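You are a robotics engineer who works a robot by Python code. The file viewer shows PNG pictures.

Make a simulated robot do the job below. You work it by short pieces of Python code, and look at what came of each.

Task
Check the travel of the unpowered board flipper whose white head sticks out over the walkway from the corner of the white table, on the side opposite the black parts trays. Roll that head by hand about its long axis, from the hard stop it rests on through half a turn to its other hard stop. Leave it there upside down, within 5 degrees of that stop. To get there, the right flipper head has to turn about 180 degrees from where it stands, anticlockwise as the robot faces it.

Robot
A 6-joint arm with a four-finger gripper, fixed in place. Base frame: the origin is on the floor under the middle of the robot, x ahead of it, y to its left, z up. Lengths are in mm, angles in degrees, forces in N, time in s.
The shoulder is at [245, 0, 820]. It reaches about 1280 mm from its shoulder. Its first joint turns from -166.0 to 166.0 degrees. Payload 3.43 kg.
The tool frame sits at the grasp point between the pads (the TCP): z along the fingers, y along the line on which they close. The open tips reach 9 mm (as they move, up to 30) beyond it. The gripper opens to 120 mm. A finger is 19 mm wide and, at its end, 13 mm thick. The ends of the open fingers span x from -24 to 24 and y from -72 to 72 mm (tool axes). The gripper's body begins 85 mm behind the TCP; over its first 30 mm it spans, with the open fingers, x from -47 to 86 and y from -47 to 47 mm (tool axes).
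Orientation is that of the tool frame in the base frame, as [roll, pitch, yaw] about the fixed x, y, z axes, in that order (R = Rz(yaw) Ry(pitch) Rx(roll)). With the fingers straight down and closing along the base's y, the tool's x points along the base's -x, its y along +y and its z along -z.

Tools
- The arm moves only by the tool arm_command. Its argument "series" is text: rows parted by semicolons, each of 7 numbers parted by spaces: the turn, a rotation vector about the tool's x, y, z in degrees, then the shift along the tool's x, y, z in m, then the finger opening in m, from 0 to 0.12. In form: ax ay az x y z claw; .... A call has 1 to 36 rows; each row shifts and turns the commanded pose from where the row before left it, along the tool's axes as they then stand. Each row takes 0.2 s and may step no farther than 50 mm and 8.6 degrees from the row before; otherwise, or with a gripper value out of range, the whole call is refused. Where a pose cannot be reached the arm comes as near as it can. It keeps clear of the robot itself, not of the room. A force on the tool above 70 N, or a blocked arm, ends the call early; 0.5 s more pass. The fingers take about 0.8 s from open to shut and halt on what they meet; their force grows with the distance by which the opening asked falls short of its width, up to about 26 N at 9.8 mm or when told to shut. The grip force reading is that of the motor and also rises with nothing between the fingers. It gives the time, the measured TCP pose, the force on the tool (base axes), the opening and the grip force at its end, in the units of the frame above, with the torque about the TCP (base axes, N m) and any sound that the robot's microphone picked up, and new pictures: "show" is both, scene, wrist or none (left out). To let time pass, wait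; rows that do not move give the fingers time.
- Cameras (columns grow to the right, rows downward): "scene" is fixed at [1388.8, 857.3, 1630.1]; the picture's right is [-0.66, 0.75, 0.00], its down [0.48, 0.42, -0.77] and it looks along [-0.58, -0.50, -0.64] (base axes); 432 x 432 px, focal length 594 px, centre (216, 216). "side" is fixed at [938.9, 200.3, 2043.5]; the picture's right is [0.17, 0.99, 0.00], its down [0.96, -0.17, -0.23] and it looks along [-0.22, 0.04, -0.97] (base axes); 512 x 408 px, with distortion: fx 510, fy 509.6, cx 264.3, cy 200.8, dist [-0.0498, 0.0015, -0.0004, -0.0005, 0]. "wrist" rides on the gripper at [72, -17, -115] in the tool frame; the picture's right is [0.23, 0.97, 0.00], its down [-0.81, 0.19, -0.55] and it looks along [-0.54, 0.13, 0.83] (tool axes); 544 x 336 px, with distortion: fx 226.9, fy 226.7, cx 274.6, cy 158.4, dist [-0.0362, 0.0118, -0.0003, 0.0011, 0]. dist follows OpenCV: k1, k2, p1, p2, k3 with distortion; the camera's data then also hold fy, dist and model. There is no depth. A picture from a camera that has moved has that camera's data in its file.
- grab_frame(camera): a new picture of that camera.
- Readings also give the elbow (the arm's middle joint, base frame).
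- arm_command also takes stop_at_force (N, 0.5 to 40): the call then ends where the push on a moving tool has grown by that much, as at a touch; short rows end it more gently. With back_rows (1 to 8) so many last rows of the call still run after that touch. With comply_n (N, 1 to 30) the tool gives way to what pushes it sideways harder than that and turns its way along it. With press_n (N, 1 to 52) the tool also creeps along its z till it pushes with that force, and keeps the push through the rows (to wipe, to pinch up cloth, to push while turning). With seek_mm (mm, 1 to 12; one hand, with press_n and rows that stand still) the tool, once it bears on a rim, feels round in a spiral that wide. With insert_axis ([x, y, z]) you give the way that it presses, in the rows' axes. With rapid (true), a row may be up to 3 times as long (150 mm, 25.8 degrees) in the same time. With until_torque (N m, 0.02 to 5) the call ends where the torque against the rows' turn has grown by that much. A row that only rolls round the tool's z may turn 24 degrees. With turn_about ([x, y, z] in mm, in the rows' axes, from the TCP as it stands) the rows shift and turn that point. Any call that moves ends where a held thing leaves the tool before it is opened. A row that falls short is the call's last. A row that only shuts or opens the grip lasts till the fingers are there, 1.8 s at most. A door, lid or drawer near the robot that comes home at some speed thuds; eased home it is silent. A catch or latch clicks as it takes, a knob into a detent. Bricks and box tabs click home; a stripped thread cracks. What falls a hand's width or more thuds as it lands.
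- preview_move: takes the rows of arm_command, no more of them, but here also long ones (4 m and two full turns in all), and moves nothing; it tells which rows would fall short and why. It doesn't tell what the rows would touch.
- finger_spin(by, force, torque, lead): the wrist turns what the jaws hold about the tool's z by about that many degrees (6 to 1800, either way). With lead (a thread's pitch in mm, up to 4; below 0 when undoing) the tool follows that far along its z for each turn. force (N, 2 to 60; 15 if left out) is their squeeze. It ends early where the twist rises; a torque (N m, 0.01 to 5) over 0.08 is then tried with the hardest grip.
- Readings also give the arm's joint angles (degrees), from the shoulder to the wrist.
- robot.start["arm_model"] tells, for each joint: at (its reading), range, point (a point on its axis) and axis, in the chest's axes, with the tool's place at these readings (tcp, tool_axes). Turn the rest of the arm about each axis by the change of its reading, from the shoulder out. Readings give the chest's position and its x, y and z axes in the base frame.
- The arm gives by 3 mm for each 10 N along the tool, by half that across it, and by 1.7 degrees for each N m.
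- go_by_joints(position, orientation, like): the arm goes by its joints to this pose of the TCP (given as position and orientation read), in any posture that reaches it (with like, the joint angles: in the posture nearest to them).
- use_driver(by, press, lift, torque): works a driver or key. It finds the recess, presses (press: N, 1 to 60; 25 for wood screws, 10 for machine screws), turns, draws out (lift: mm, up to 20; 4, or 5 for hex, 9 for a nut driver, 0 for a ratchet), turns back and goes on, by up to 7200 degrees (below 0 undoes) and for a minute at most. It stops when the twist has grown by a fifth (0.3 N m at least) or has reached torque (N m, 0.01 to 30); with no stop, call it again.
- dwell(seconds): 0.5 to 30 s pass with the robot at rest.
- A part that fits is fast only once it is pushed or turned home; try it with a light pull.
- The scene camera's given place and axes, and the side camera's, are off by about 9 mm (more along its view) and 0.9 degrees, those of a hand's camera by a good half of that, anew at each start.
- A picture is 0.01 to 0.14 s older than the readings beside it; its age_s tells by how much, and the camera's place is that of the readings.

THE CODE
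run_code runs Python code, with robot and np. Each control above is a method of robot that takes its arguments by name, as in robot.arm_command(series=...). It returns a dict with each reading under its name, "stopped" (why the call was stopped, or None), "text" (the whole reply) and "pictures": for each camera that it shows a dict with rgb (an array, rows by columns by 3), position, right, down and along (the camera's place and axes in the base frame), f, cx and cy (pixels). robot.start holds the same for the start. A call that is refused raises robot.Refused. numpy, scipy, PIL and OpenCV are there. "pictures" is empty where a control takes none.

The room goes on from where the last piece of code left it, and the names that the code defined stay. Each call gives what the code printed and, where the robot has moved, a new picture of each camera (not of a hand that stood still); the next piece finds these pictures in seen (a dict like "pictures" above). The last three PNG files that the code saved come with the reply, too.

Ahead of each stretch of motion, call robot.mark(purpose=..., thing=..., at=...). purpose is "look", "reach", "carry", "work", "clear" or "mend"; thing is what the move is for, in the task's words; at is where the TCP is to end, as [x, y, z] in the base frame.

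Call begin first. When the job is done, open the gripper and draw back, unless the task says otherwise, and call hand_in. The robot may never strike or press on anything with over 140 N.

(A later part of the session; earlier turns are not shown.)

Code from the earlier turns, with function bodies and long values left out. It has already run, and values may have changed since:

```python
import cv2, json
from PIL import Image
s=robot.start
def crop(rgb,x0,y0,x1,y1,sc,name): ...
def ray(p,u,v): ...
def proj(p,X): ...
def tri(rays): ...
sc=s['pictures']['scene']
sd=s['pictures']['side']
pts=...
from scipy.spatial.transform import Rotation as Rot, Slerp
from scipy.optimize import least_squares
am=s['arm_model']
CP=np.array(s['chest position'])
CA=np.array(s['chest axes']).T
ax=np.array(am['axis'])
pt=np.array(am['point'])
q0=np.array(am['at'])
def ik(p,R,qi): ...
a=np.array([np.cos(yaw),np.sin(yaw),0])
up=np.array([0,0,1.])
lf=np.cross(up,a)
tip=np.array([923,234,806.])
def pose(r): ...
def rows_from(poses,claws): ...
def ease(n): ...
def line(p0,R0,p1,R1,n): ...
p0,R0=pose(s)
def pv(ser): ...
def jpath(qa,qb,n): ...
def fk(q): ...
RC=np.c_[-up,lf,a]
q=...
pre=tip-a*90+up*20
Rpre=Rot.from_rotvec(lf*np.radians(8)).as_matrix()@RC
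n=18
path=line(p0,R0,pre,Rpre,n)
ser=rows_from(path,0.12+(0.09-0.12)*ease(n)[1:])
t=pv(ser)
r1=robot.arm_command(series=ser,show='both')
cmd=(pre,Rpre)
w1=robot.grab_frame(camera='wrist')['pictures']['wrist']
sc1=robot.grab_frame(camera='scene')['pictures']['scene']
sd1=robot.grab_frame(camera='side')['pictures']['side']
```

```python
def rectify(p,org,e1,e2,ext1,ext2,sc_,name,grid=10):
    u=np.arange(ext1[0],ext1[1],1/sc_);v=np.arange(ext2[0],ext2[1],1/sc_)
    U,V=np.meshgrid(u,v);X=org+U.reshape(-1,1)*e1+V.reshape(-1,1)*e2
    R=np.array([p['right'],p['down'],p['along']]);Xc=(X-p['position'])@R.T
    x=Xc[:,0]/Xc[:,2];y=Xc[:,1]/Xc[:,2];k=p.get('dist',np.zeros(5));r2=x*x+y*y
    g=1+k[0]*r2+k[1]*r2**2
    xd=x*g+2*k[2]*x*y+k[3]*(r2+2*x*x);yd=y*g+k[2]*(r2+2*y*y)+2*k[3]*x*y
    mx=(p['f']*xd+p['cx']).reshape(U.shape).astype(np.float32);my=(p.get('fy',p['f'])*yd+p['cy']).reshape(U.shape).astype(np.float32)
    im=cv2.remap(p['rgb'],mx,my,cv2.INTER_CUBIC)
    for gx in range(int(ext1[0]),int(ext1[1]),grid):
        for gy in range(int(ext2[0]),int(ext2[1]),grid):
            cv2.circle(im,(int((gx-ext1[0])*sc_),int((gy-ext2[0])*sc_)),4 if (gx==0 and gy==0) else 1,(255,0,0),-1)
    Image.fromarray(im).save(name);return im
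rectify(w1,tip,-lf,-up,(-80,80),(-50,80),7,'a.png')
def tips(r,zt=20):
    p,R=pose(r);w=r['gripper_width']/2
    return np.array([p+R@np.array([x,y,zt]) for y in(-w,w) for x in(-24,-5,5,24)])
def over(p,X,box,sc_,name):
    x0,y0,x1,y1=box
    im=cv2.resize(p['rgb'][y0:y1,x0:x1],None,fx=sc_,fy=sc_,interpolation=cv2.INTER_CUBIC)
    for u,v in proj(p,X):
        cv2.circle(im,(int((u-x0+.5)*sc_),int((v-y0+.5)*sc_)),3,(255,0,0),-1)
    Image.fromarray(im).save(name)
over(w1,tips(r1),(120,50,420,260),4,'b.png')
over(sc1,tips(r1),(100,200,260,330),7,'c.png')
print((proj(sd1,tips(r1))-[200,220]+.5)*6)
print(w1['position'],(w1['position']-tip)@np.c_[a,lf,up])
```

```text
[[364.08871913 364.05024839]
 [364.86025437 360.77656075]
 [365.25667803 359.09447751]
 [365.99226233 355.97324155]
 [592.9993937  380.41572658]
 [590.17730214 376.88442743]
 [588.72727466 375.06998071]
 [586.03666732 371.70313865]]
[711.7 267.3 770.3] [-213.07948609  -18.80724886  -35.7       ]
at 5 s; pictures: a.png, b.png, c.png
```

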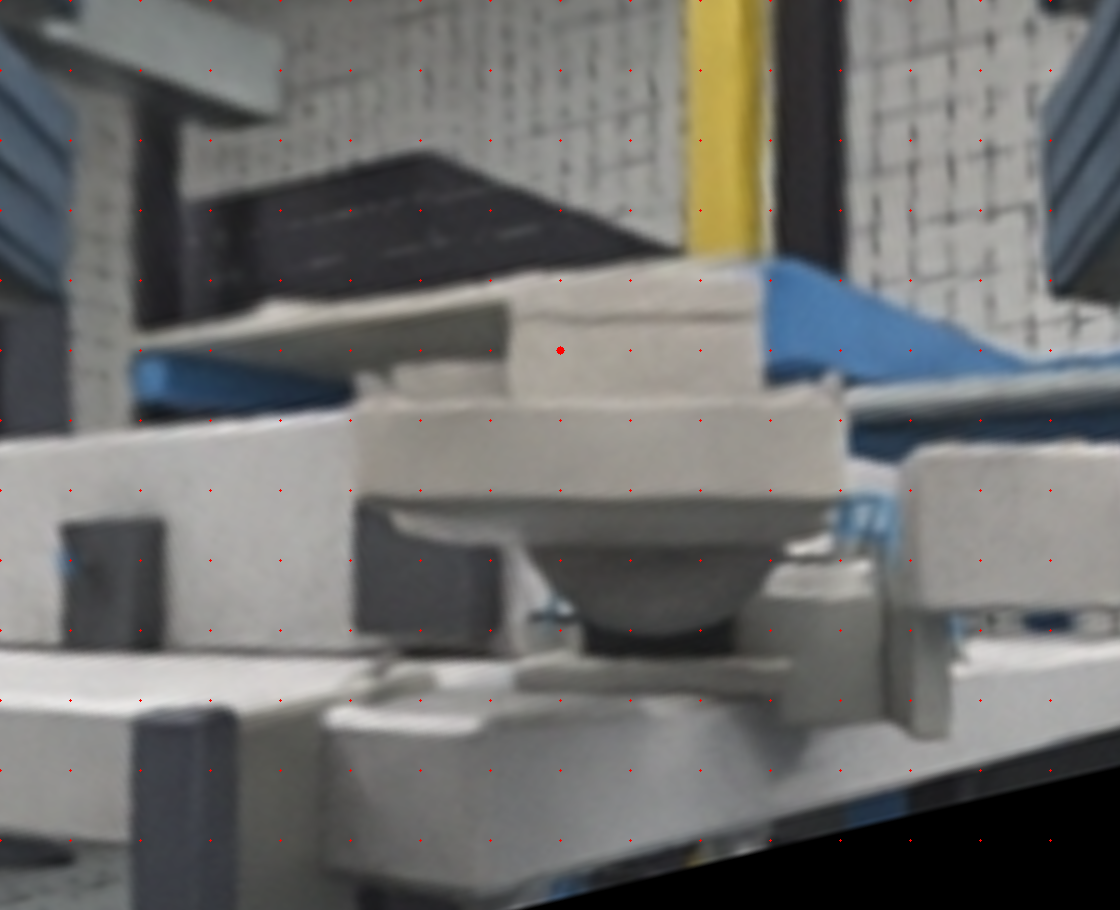

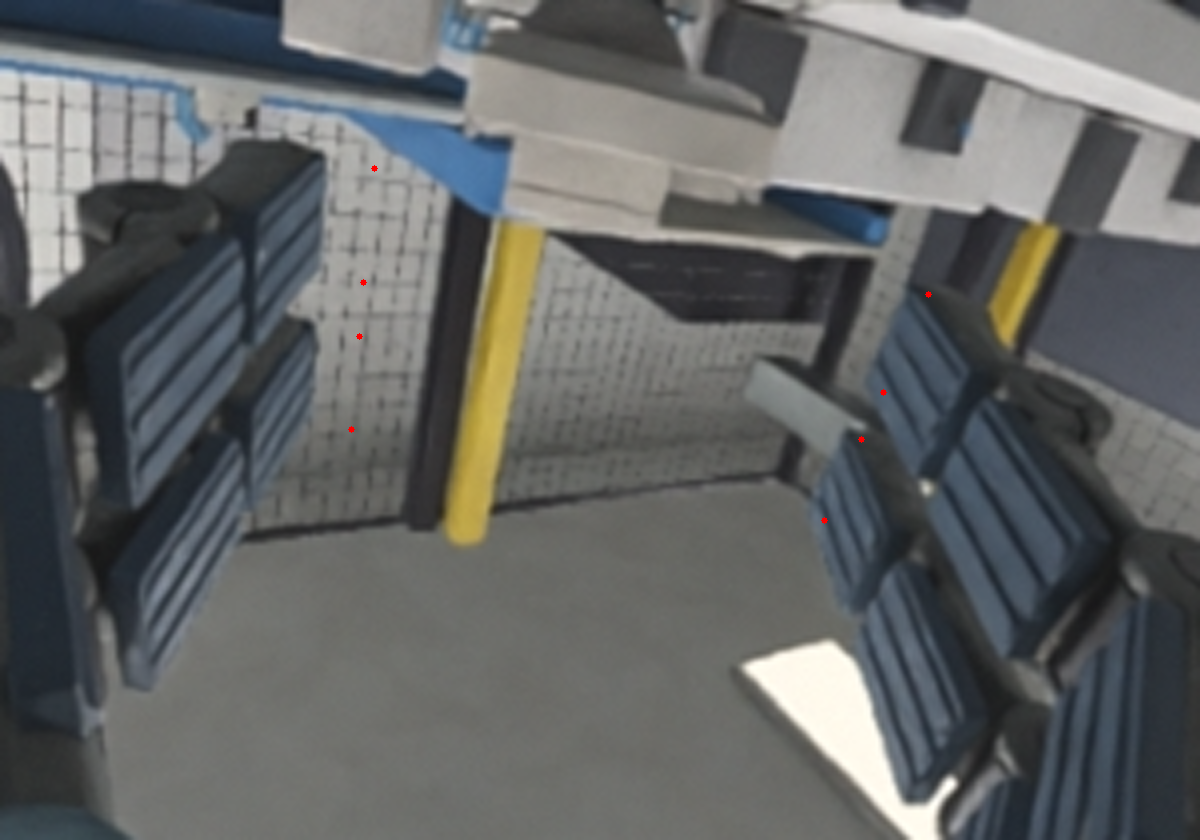

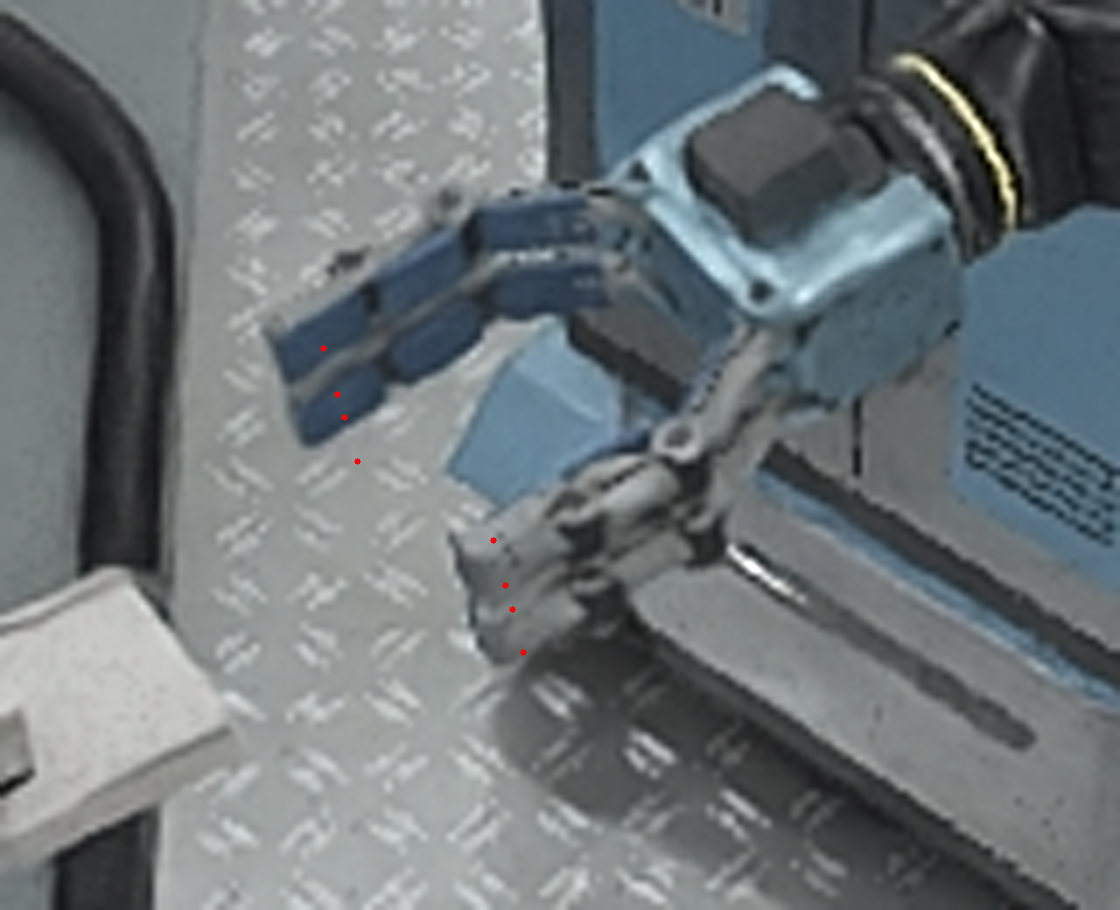

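```python
w0=s['pictures']['wrist']
over(w0,tips(s,9),(110,60,430,240),4,'a.png')
crop(w1['rgb'],150,70,390,200,6,'b.png')
def enh(rgb,box,sc_,name,lo=2,hi=99.5):
    x0,y0,x1,y1=box
    im=cv2.resize(rgb[y0:y1,x0:x1].astype(np.float32),None,fx=sc_,fy=sc_,interpolation=cv2.INTER_CUBIC)
    l,h=np.percentile(im,[lo,hi]);Image.fromarray(np.clip((im-l)/(h-l)*255,0,255).astype(np.uint8)).save(name)
enh(sd1['rgb'],(245,260,320,360),11,'c.png',10)
```

```text
at 5 s; pictures: a.png, b.png, c.png
```

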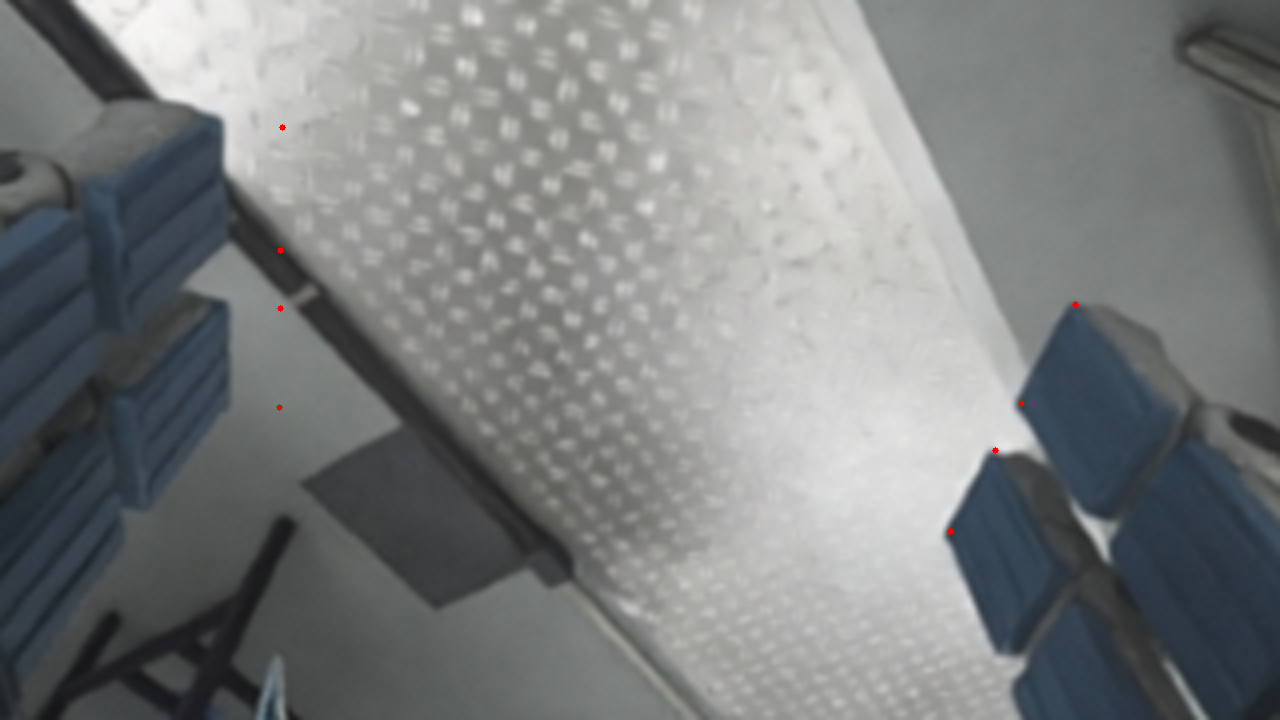

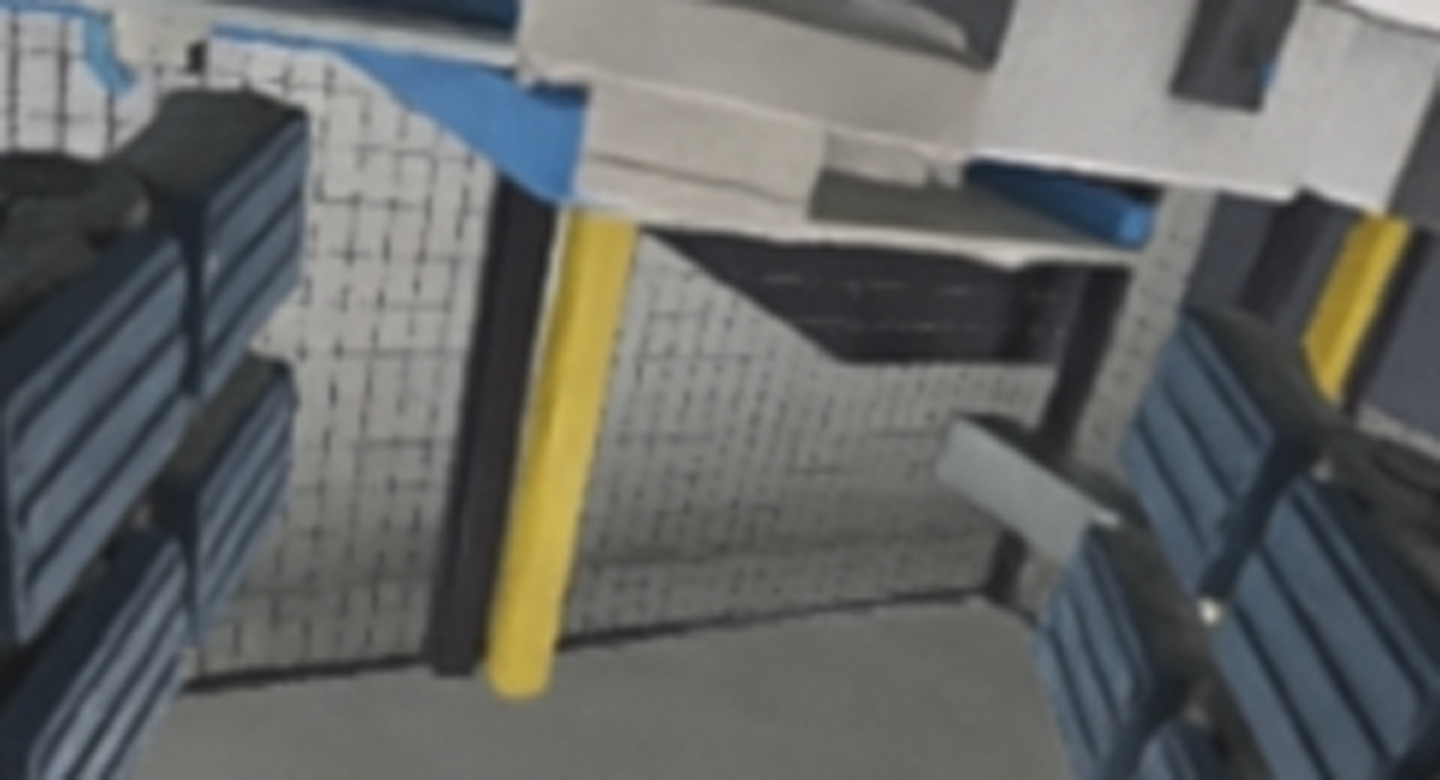

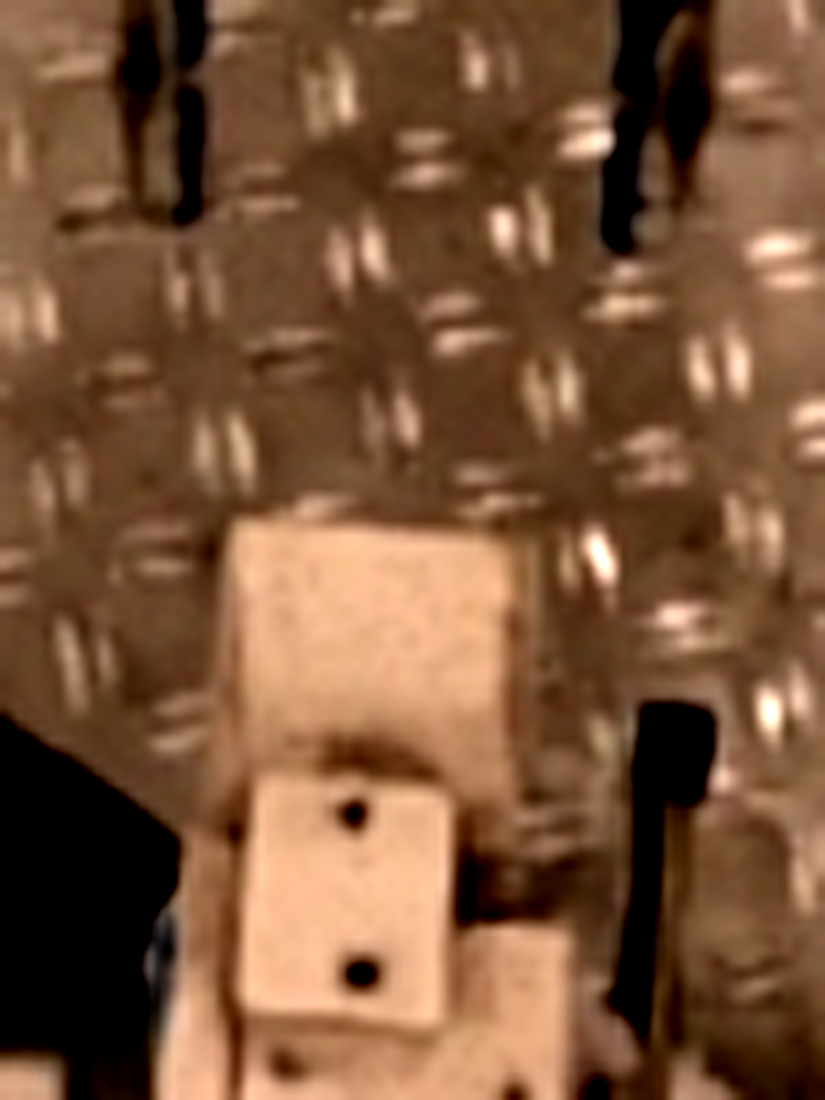

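```python
def px(c,x0,y0,k): return np.array([x0+(c[0]+.5)/k-.5,y0+(c[1]+.5)/k-.5])
def corr(p,d):
    R=np.array([p['right'],p['down'],p['along']]).T
    q=dict(p);q['position']=p['position']+R@d[:3];R2=R@Rot.from_rotvec(d[3:],degrees=True).as_matrix()
    q['right'],q['down'],q['along']=R2.T;return q
# fingertip observations: (cam, pic, reading, ztip key, x, side, pixel, sigma)
FO=[]
for (x,sg),c in {(24,-1):(222,117),(5,-1):(228,238),(-5,-1):(229,301),(-24,-1):(231,400),(24,1):(1073,303),(5,1):(1018,404),(-5,1):(993,451),(-24,1):(948,532)}.items(): FO.append(('w',w0,s,'z0',x,sg,px(c,110,60,4),.8))
for (x,sg),c in {(24,-1):(309,111),(5,-1):(300,275),(-5,-1):(294,366),(-24,-1):(288,500),(24,1):(1185,311),(5,1):(1118,452),(-5,1):(1090,528),(-24,1):(1034,645)}.items(): FO.append(('w',w1,r1,'z1',x,sg,px(c,150,70,6),.8))
for (x,sg),c in {(-24,-1):(272,340),(-5,-1):(288,385),(5,-1):(297,408),(24,-1):(310,447),(-24,1):(447,533)}.items(): FO.append(('sc',sc1,r1,'z1',x,sg,px(c,100,200,7),.8))
for (x,sg),c in {(-24,-1):(203,226),(-24,1):(615,256),(24,1):(602,242)}.items(): FO.append(('sd',sd1,r1,'z1',x,sg,px(c,245,260,11),.7))
S=lambda c:px(c,0,260,6);D=lambda c:px(c,210,290,8)
W1=lambda c:proj(w1,tip-lf*(c[0]/7-80)-up*(c[1]/7-50))[0]
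# head frame: origin at middle of the end face, x along axis, y left, z up
init=dict(z0=9,z1=22,X=923,Y=228,Z=795,yaw=-14,hw=34,ht=7,tx1=58,tx2=90,ty=0,tz=35,bx1=111,bx2=136,by1=-10,by2=38,bz=25,sx=130,sy1=-94,sy2=-66,sz=14,mx=197,my1=-13,my2=14,mz=20,px1=52,px2=100,py1=-20,py2=20,fx1=79,fx2=146,fy=47,rim=11,rw=31)
HO=[]
def both(k,f):
    HO.append(('sc',sc,f,S(pts[k][0]),.6));HO.append(('sd',sd,f,D(pts[k][1]),.6))
both('top1',lambda v:(v['tx1'],v['ty'],v['tz']));both('top2',lambda v:(v['tx2'],v['ty'],v['tz']))
both('b1',lambda v:(v['bx1'],v['by1'],v['bz']));both('b2',lambda v:(v['bx2'],v['by1'],v['bz']));both('b3',lambda v:(v['bx1'],v['by2'],v['bz']));both('b4',lambda v:(v['bx2'],v['by2'],v['bz']))
both('s1',lambda v:(v['sx'],v['sy1'],v['sz']));both('s2',lambda v:(v['sx'],v['sy2'],v['sz']))
both('m1',lambda v:(v['mx'],v['my1'],v['mz']));both('m2',lambda v:(v['mx'],v['my2'],v['mz']))
both('topFL',lambda v:(v['px1'],v['py1'],v['tz']));both('topFR',lambda v:(v['px1'],v['py2'],v['tz']));both('topBR',lambda v:(v['px2'],v['py2'],v['tz']));both('topBL',lambda v:(v['px2'],v['py1'],v['tz']))
both('bodyFR',lambda v:(v['fx1'],v['fy'],v['bz']));both('bodyBR',lambda v:(v['fx2'],v['fy'],v['bz']))
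HO+= [('w',w1,lambda v:(0,v['hw'],-v['ht']),W1((357,497)),.7),('w',w1,lambda v:(0,-v['hw'],-v['ht']),W1((846,499)),.7),
('w',w1,lambda v:(0,v['hw'],v['ht']),W1((357,400)),1),('w',w1,lambda v:(0,-v['hw'],v['ht']),W1((848,398)),1),
('w',w1,lambda v:(v['px1'],v['py1'],v['tz']),W1((763,275)),2),('w',w1,lambda v:(v['px1'],v['py2'],v['tz']),W1((510,275)),2),
('sc',sc,lambda v:(0,v['hw'],v['ht']),S((802,263)),1),('sc',sc,lambda v:(0,v['hw'],-v['ht']),S((808,293)),1.2),('sc',sc,lambda v:(0,-v['rw'],v['rim']),S((704,127)),1),('sc',sc,lambda v:(0,v['rw'],v['rim']),S((797,245)),1),
('sd',sd1,lambda v:(0,v['hw'],v['ht']),px((535,538),245,260,11),1),('sd',sd1,lambda v:(0,-v['hw'],v['ht']),px((222,517),245,260,11),1)]
def solve():
    keys=list(init)
    def res(x):
        v=dict(zip(keys,x[18:]));dc={'w':x[:6],'sc':x[6:12],'sd':x[12:18]};o=[]
        for c,p,r,zk,xx,sg,uv,sig in FO:
            pp,R=pose(r);o+=list((proj(corr(p,dc[c]),pp+R@np.array([xx,sg*r['gripper_width']/2,v[zk]]))[0]-uv)/sig)
        Rh=Rot.from_euler('z',v['yaw'],degrees=True).as_matrix();T=np.array([v['X'],v['Y'],v['Z']])
        for c,p,f,uv,sig in HO:o+=list((proj(corr(p,dc[c]),T+Rh@np.array(f(v),float))[0]-uv)/sig)
        o+=list(x[:6]/[3,3,5,.35,.35,.35])+list(x[6:12]/[5,5,9,.6,.6,.6])+list(x[12:18]/[5,5,9,.6,.6,.6])
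        o+=[(v['z0']-9)/1,(v['z1']-22)/3,(v['rim']-v['ht']-4)/1]
        return np.array(o)
    r=least_squares(res,np.r_[np.zeros(18),[init[k] for k in keys]],loss='soft_l1',diff_step=None)
    sdv=np.sqrt(np.diag(np.linalg.inv(r.jac.T@r.jac)))
    print('cost',r.cost,len(r.fun),r.x[:18].round(2).reshape(3,6))
    print({k:(round(float(x),1),round(float(e),1)) for k,x,e in zip(keys,r.x[18:],sdv[18:])})
    return r,dict(zip(keys,r.x[18:]))
sol,V=solve();print(sol.fun.round(1))
```

```text
cost 32.64692906907082 157 [[ 4.24 -0.15  8.1  -0.18  0.03 -0.01]
 [ 1.72 -1.22 -1.28 -0.23  0.51  0.18]
 [-0.96  0.72  4.03 -0.08 -0.16  0.26]]
{'z0': (8.9, 0.9), 'z1': (21.8, 1.1), 'X': (918.5, 1.6), 'Y': (233.9, 0.6), 'Z': (793.5, 0.6), 'yaw': (-14.3, 0.6), 'hw': (33.2, 0.4), 'ht': (6.7, 0.4), 'tx1': (58.4, 1.4), 'tx2': (90.2, 1.5), 'ty': (-1.4, 1.5), 'tz': (34.5, 1.3), 'bx1': (112.5, 1.4), 'bx2': (137.2, 1.4), 'by1': (-13.1, 1.7), 'by2': (35.1, 1.7), 'bz': (24.9, 1.9), 'sx': (131.4, 1.6), 'sy1': (-96.2, 2.2), 'sy2': (-68.8, 2.2), 'sz': (14.4, 2.6), 'mx': (198.4, 1.6), 'my1': (-14.8, 2.5), 'my2': (12.5, 2.4), 'mz': (20.9, 2.8), 'px1': (51.9, 1.2), 'px2': (100.1, 1.3), 'py1': (-22.6, 1.3), 'py2': (19.5, 1.3), 'fx1': (79.3, 1.4), 'fx2': (147.5, 1.6), 'fy': (45.5, 1.6), 'rim': (10.6, 1.0), 'rw': (30.4, 1.7)}
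[ 0.  -3.  -0.8  0.6 -0.5  0.2 -0.1  1.8 -0.5 -1.9 -1.2 -0.6 -1.9  0.2
 -2.4  1.4  1.6 -2.7  1.1  1.   1.2 -0.1  0.7  2.4  1.4 -2.6  0.9  0.3
 -0.1 -0.2 -0.3  1.8  0.7  0.2  0.3  0.2 -0.1  0.3  0.   1.2 -0.2 -0.2
 -0.9  0.2  0.3 -0.   0.3 -0.3  0.4  1.3  0.5  0.  -0.5 -0.2 -2.1 -0.5
 -0.1  0.5 -0.4  1.2 -0.5  0.1  0.2 -0.3  0.7 -0.4 -0.4 -0.3  0.5  0.3
 -0.1  0.1  0.1 -0.5  0.3  0.3  0.2  0.5 -0.5  0.2 -1.2  0.   0.4 -0.5
 -0.   0.1 -0.  -0.6 -0.1 -0.4  0.6 -0.5  0.1  0.1  0.7  0.7  0.  -1.1
 -0.2  0.1 -0.9  0.3 -0.3 -0.8  0.1 -0.4  0.1  0.3  0.3 -0.2  0.1  0.5
  0.3 -0.2 -0.3  0.1  0.1  0.1  0.2 -0.2  0.7 -0.1  0.2 -0.2  0.2 -0.7
 -0.2 -0.8  0.1 -0.   0.1 -0.1 -0.2  0.7  0.5  0.5  1.4 -0.   1.6 -0.5
  0.1 -0.   0.3 -0.2 -0.1 -0.4  0.8  0.3 -0.2  0.1  0.4 -0.1 -0.3  0.4
 -0.1 -0.1 -0. ]
at 5 s; pictures: none, as the robot has not moved
```

```python
dW,dSC,dSD=sol.x[:6],sol.x[6:12],sol.x[12:18]
yaw=np.radians(-14.5);a=np.array([np.cos(yaw),np.sin(yaw),0]);lf=np.cross(up,a)
T=np.array([V['X'],V['Y'],V['Z']]);RC=np.c_[-up,lf,a]
G=T+a*8+up*15
print(G)
path=line(cmd[0],cmd[1],G,RC,9)
ser=rows_from(path,[0.09]*9)
t=pv(ser);print(t);assert 'every row' in t
robot.mark(purpose='reach',thing='flipper head',at=G.round().tolist())
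r2=robot.arm_command(series=ser,show='none');cmd=(G,RC)
print(r2['text']);print(Rot.from_matrix(RC.T@pose(r2)[1]).as_rotvec(degrees=True))
w2=robot.grab_frame(camera='wrist')['pictures']['wrist']
sc2=robot.grab_frame(camera='scene')['pictures']['scene']
sd2=robot.grab_frame(camera='side')['pictures']['side']
box=np.array([T+a*x+lf*y+up*z for x in(0,30) for y in(-33.2,33.2) for z in(-6.7,6.7)])
over(corr(w2,dW),box,(140,0,420,220),4.5,'a.png')
crop(sc2['rgb'],0,230,220,410,5,'b.png')
crop(sd2['rgb'],210,260,340,408,7,'c.png')
```

```text
[926.19544988 231.86273403 808.54330717]
every row is in reach
t: 7.0
position: [927.0, 230.4, 807.3]
orientation: [158.3, 89.9, 144.1]
wrist_force: [0.1, 0.6, 0.0]
wrist_torque: [0.05, 0.03, 0.06]
gripper_width: 89.0
gripper_force: 0.0
joint angles: [-32.3, 35.2, 0.0, 161.3, -89.6, 46.6, 90.3]
elbow: [488.8, 152.2, 1225.4]
joints allow a turn about the tool's z of: [80.0, -260.0]
chest position: [245.0, 5.8, 822.6]
chest axes: [[1.0, 0.0003, 0.0003], [-0.0003, 1.0, -0.009], [-0.0003, 0.009, 1.0]]
[-0.29999992  0.09300984  0.03673134]
at 7 s; pictures: scene, wrist, side, a.png, b.png, c.png
```

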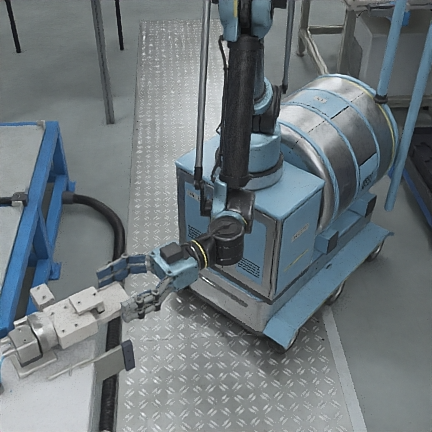

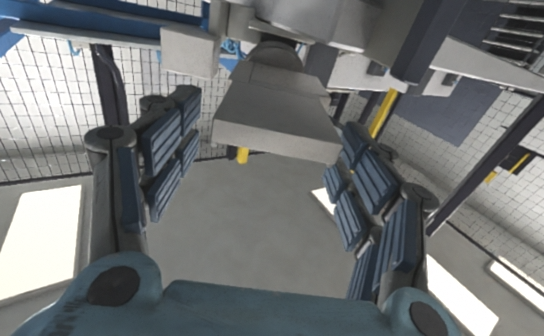

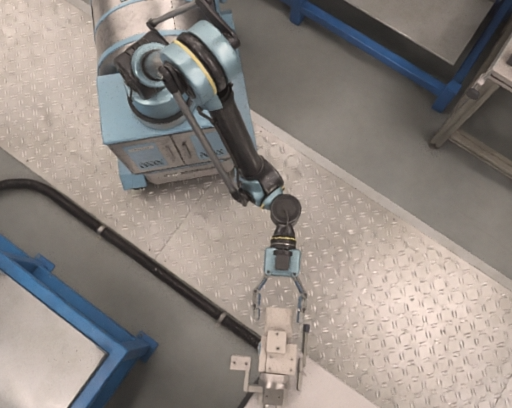

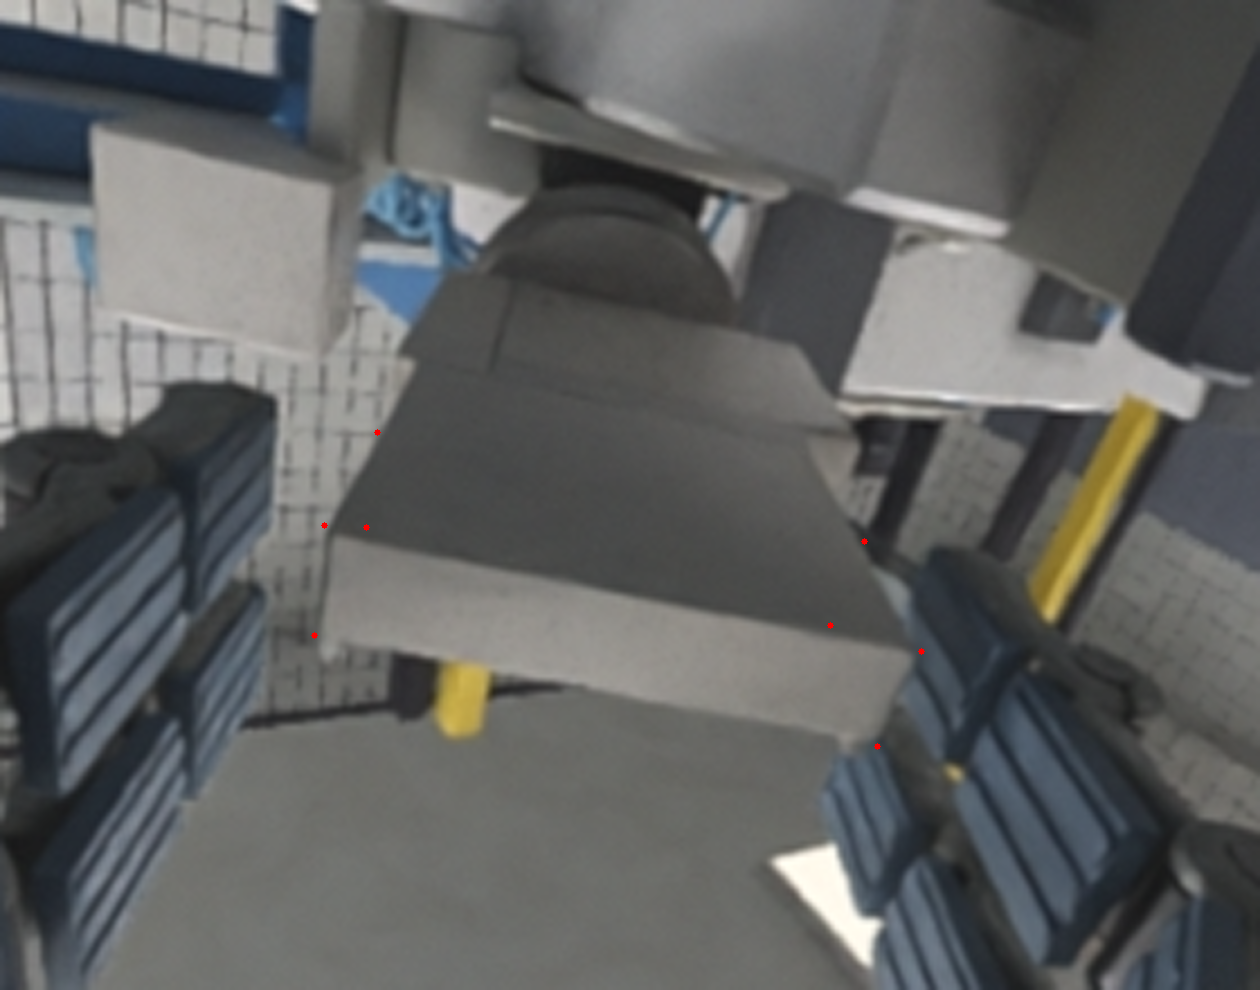

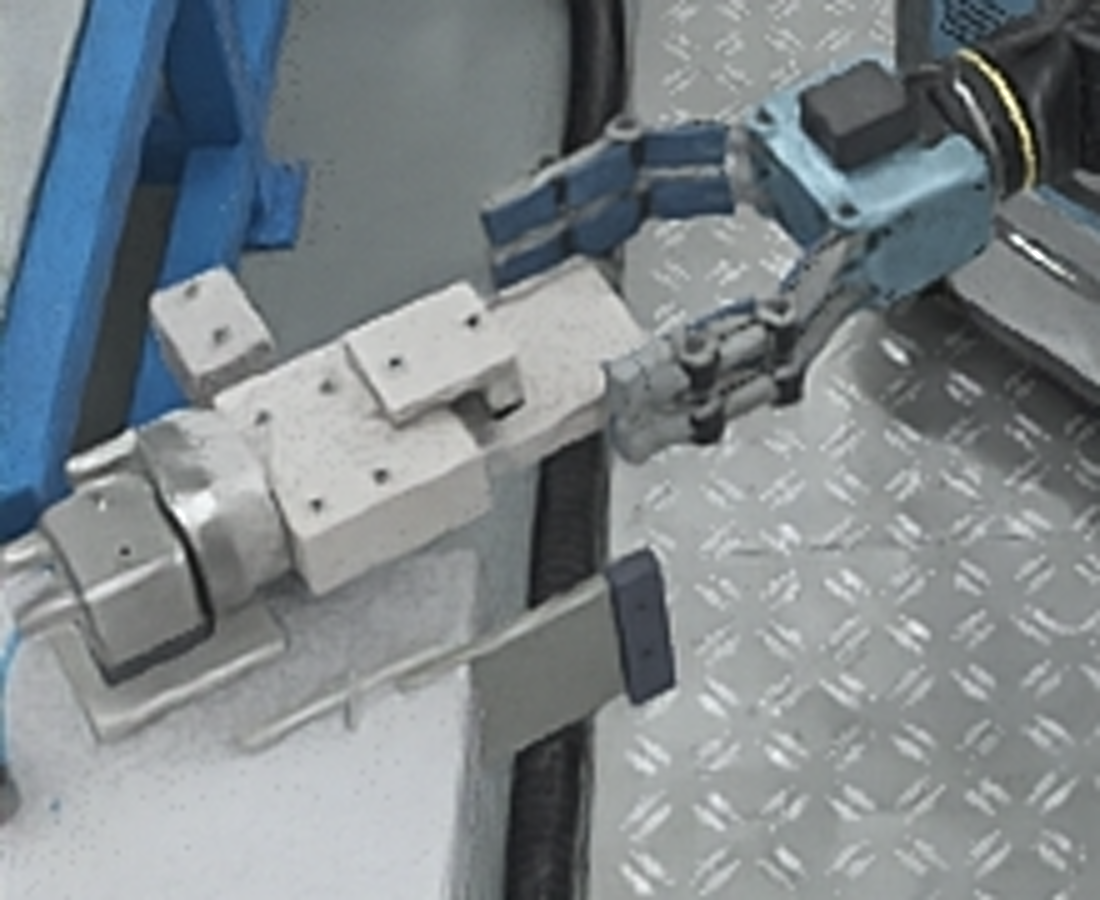

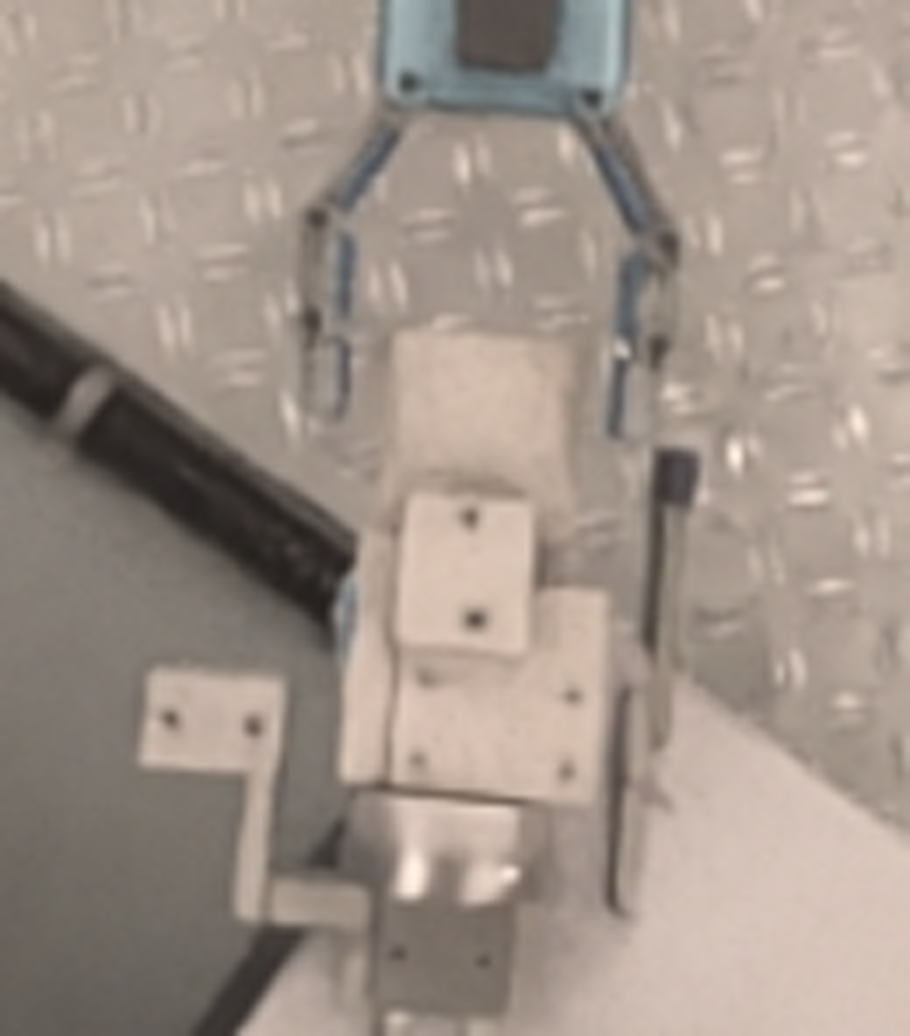

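```python
W2=lambda c:px(c,140,0,4.5)
init.update(bb=-7,fyr=-38)
HO+=[('w',w2,lambda v:(0,v['hw'],-v['ht']),W2((912,652)),.5),('w',w2,lambda v:(0,-v['hw'],-v['ht']),W2((331,533)),.5),
('w',w2,lambda v:(0,v['hw'],v['ht']),W2((872,742)),.8),('w',w2,lambda v:(0,-v['hw'],v['ht']),W2((321,640)),.8),
('w',w2,lambda v:(v['fx1'],v['hw'],-v['ht']),W2((806,440)),1),('w',w2,lambda v:(v['fx1'],-v['hw'],-v['ht']),W2((417,360)),1),
('w',w2,lambda v:(v['fx1'],v['fy'],v['bb']),W2((858,440)),.8),('w',w2,lambda v:(v['fx2'],v['fy'],v['bb']),W2((797,343)),.8),
('w',w2,lambda v:(v['fx1'],v['fyr'],v['bb']),W2((399,353)),.8),('w',w2,lambda v:(v['fx2'],v['fyr'],v['bb']),W2((447,268)),.8),
('sc',sc,lambda v:(v['fx2'],v['fy'],v['bb']),S((382,536)),.8),('sc',sc,lambda v:(v['fx1'],v['fy'],v['bb']),S((590,430)),.8)]
for (x,sg),c in {(-24,-1):(482,216),(-24,1):(604,362)}.items(): FO.append(('sc',sc2,r2,'z1',x,sg,px(c,0,230,5),.8))
sol,V=solve();print(sol.fun[-45:-21].round(1))
dW,dSC,dSD=sol.x[:6],sol.x[6:12],sol.x[12:18]
T2=np.array([V['X'],V['Y'],V['Z']]);y2=np.radians(V['yaw']);a2=np.array([np.cos(y2),np.sin(y2),0]);l2=np.cross(up,a2)
rectify(corr(w2,dW),T2+a2*149,-l2,-up,(-60,60),(-30,70),8,'a.png')
rectify(corr(w1,dW),T2+a2*149,-l2,-up,(-60,60),(-30,70),8,'b.png')
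rectify(corr(sd2,dSD),T2,-l2,-a2,(-120,100),(-230,40),4,'c.png')
```

```text
cost 50.69215336039308 185 [[ 4.5  -0.73  7.54 -0.52 -0.06  0.08]
 [ 0.81 -1.2   3.3  -0.32  0.59  0.8 ]
 [-0.93  0.76  5.73 -0.05 -0.09  0.76]]
{'z0': (8.5, 1.1), 'z1': (21.3, 1.2), 'X': (919.6, 1.4), 'Y': (233.9, 0.4), 'Z': (794.5, 0.5), 'yaw': (-15.1, 0.4), 'hw': (33.1, 0.4), 'ht': (6.5, 0.2), 'tx1': (56.6, 1.4), 'tx2': (88.4, 1.5), 'ty': (-1.9, 1.3), 'tz': (34.3, 1.2), 'bx1': (110.5, 1.4), 'bx2': (135.1, 1.4), 'by1': (-13.6, 1.3), 'by2': (34.6, 1.3), 'bz': (24.7, 1.6), 'sx': (130.0, 1.5), 'sy1': (-96.4, 1.9), 'sy2': (-69.0, 1.9), 'sz': (14.6, 2.5), 'mx': (196.2, 1.6), 'my1': (-14.8, 2.0), 'my2': (12.5, 1.9), 'mz': (21.3, 2.6), 'px1': (50.2, 1.2), 'px2': (98.2, 1.3), 'py1': (-23.0, 1.1), 'py2': (19.1, 1.1), 'fx1': (77.1, 1.3), 'fx2': (145.2, 1.5), 'fy': (44.7, 0.9), 'rim': (10.7, 0.9), 'rw': (30.4, 1.8), 'bb': (-6.0, 1.1), 'fyr': (-37.6, 0.9)}
[ 0.9  0.1 -0.6  0.1 -0.   0.3 -0.2 -0.4 -1.5 -2.1  2.3 -3.4  0.5  2.1
 -0.3  1.5  0.2 -3.2  0.1 -1.  -0.2 -0.5  0.9 -0.7]
at 7 s; pictures: a.png, b.png, c.png
```

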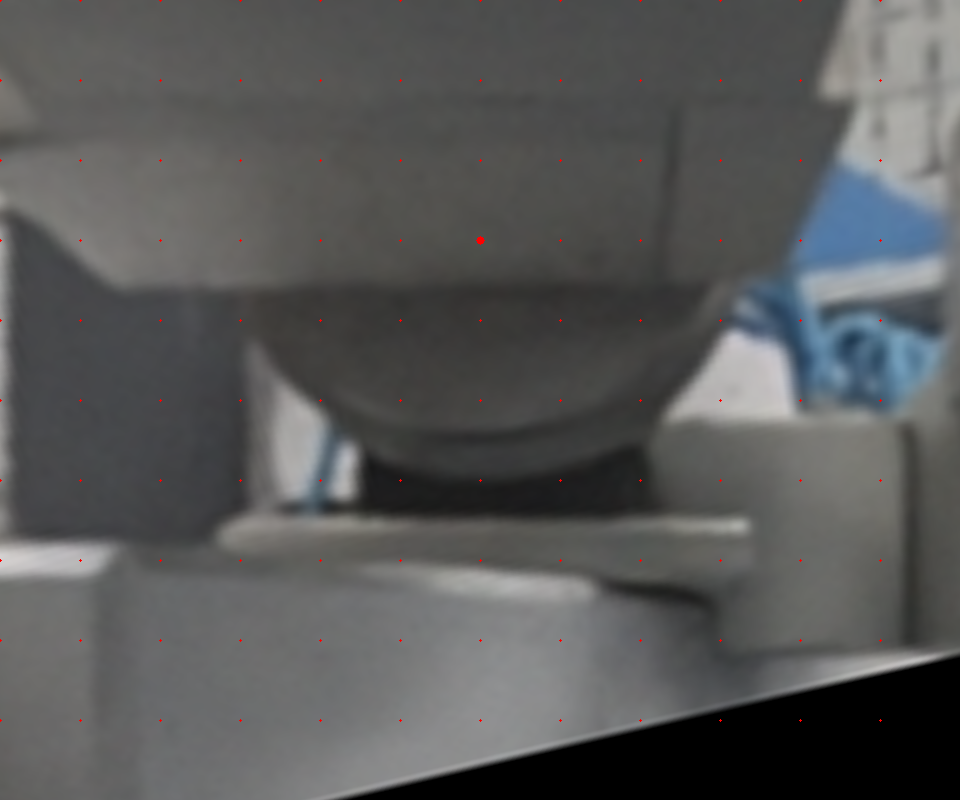

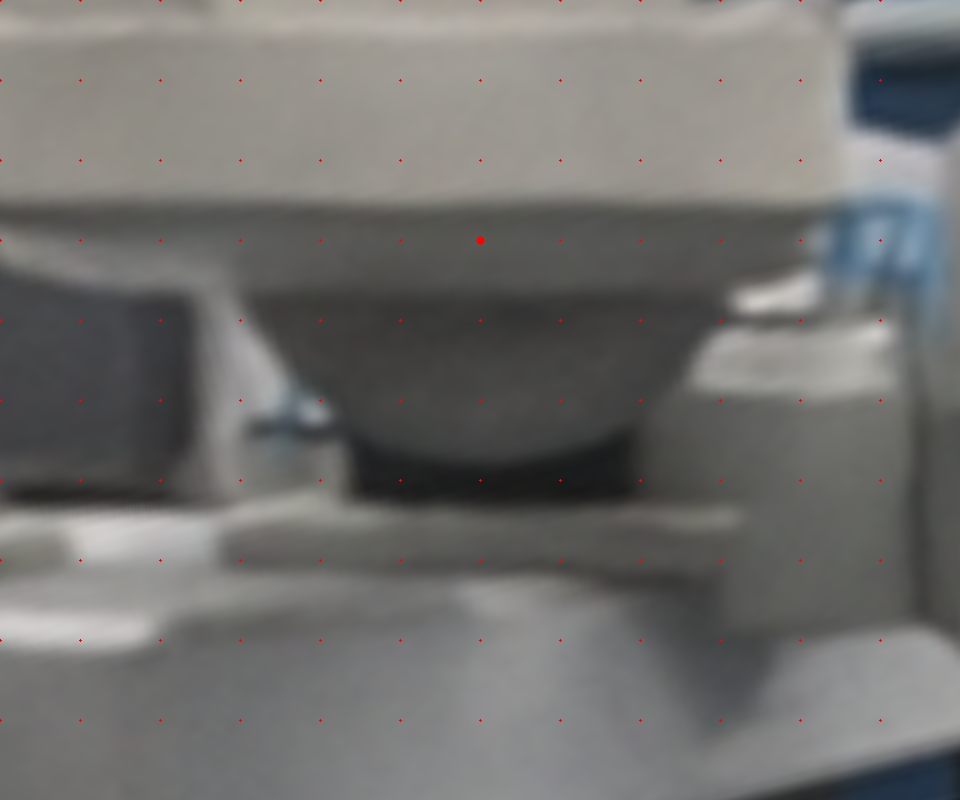

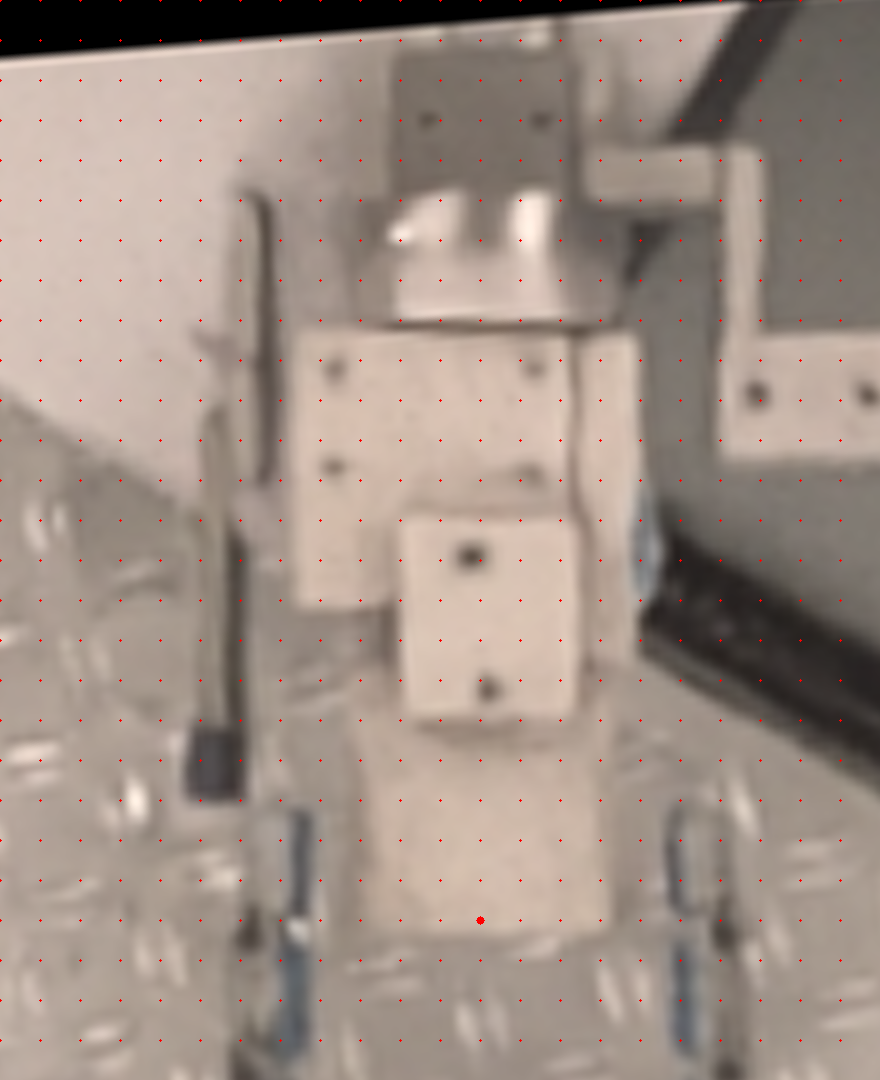

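```python
T=T2;a=a2;lf=l2;RC=np.c_[-up,lf,a]
G=T+a*9+up*14.5
pc,Rc=pose(r2)
path=line(pc,Rc,G,RC,2)+[(G,RC)]*2
ser=rows_from(path,[0.080,0.070,0.05,0.05])
robot.mark(purpose='reach',thing='flipper head',at=G.round().tolist())
r3=robot.arm_command(series=ser,show='none')
def rep(r):
    p,R=pose(r);H=np.c_[a,lf,up]
    roll=np.degrees(np.arctan2(-R[:,1]@up,R[:,1]@lf))
    print('t',r['t'],'stopped',r['stopped'],'pos(head)',((p-T)@H).round(1),'zaxis',np.degrees(R[:,2]@H)[1:].round(2),'roll',round(roll,1),'F',(np.array(r['wrist_force'])@H).round(1),'M',(np.array(r['wrist_torque'])@H).round(2),'w',r['gripper_width'],r['gripper_force'])
print(r3['text']);rep(r3)
w3=robot.grab_frame(camera='wrist')['pictures']['wrist']
sc3=robot.grab_frame(camera='scene')['pictures']['scene']
crop(w3['rgb'],140,0,420,220,4.5,'a.png')
crop(sc3['rgb'],0,230,220,410,5,'b.png')
```

```text
t: 8.5
position: [927.9, 232.0, 809.8]
orientation: [-129.9, 89.9, -145.2]
wrist_force: [-1.3, -2.0, 1.0]
mean force: [-0.34, 0.77, -0.14]
wrist_torque: [0.01, -0.04, -0.58]
gripper_width: 68.1
gripper_force: 25.7
joint angles: [-32.7, 35.2, 0.0, 160.7, -89.7, 47.9, 90.2]
elbow: [485.0, 156.7, 1226.4]
joints allow a turn about the tool's z of: [80.0, -260.0]
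chest position: [245.0, 5.8, 822.6]
chest axes: [[1.0, 0.0002, 0.0003], [-0.0002, 1.0, -0.009], [-0.0003, 0.009, 1.0]]
t 8.5 stopped None pos(head) [ 8.5  0.3 15.3] zaxis [-0.21 -0.06] roll 0.1 F [-0.7 -2.3  1. ] M [ 0.02 -0.04 -0.58] w 68.1 25.7
at 9 s; pictures: scene, wrist, side, a.png, b.png
```

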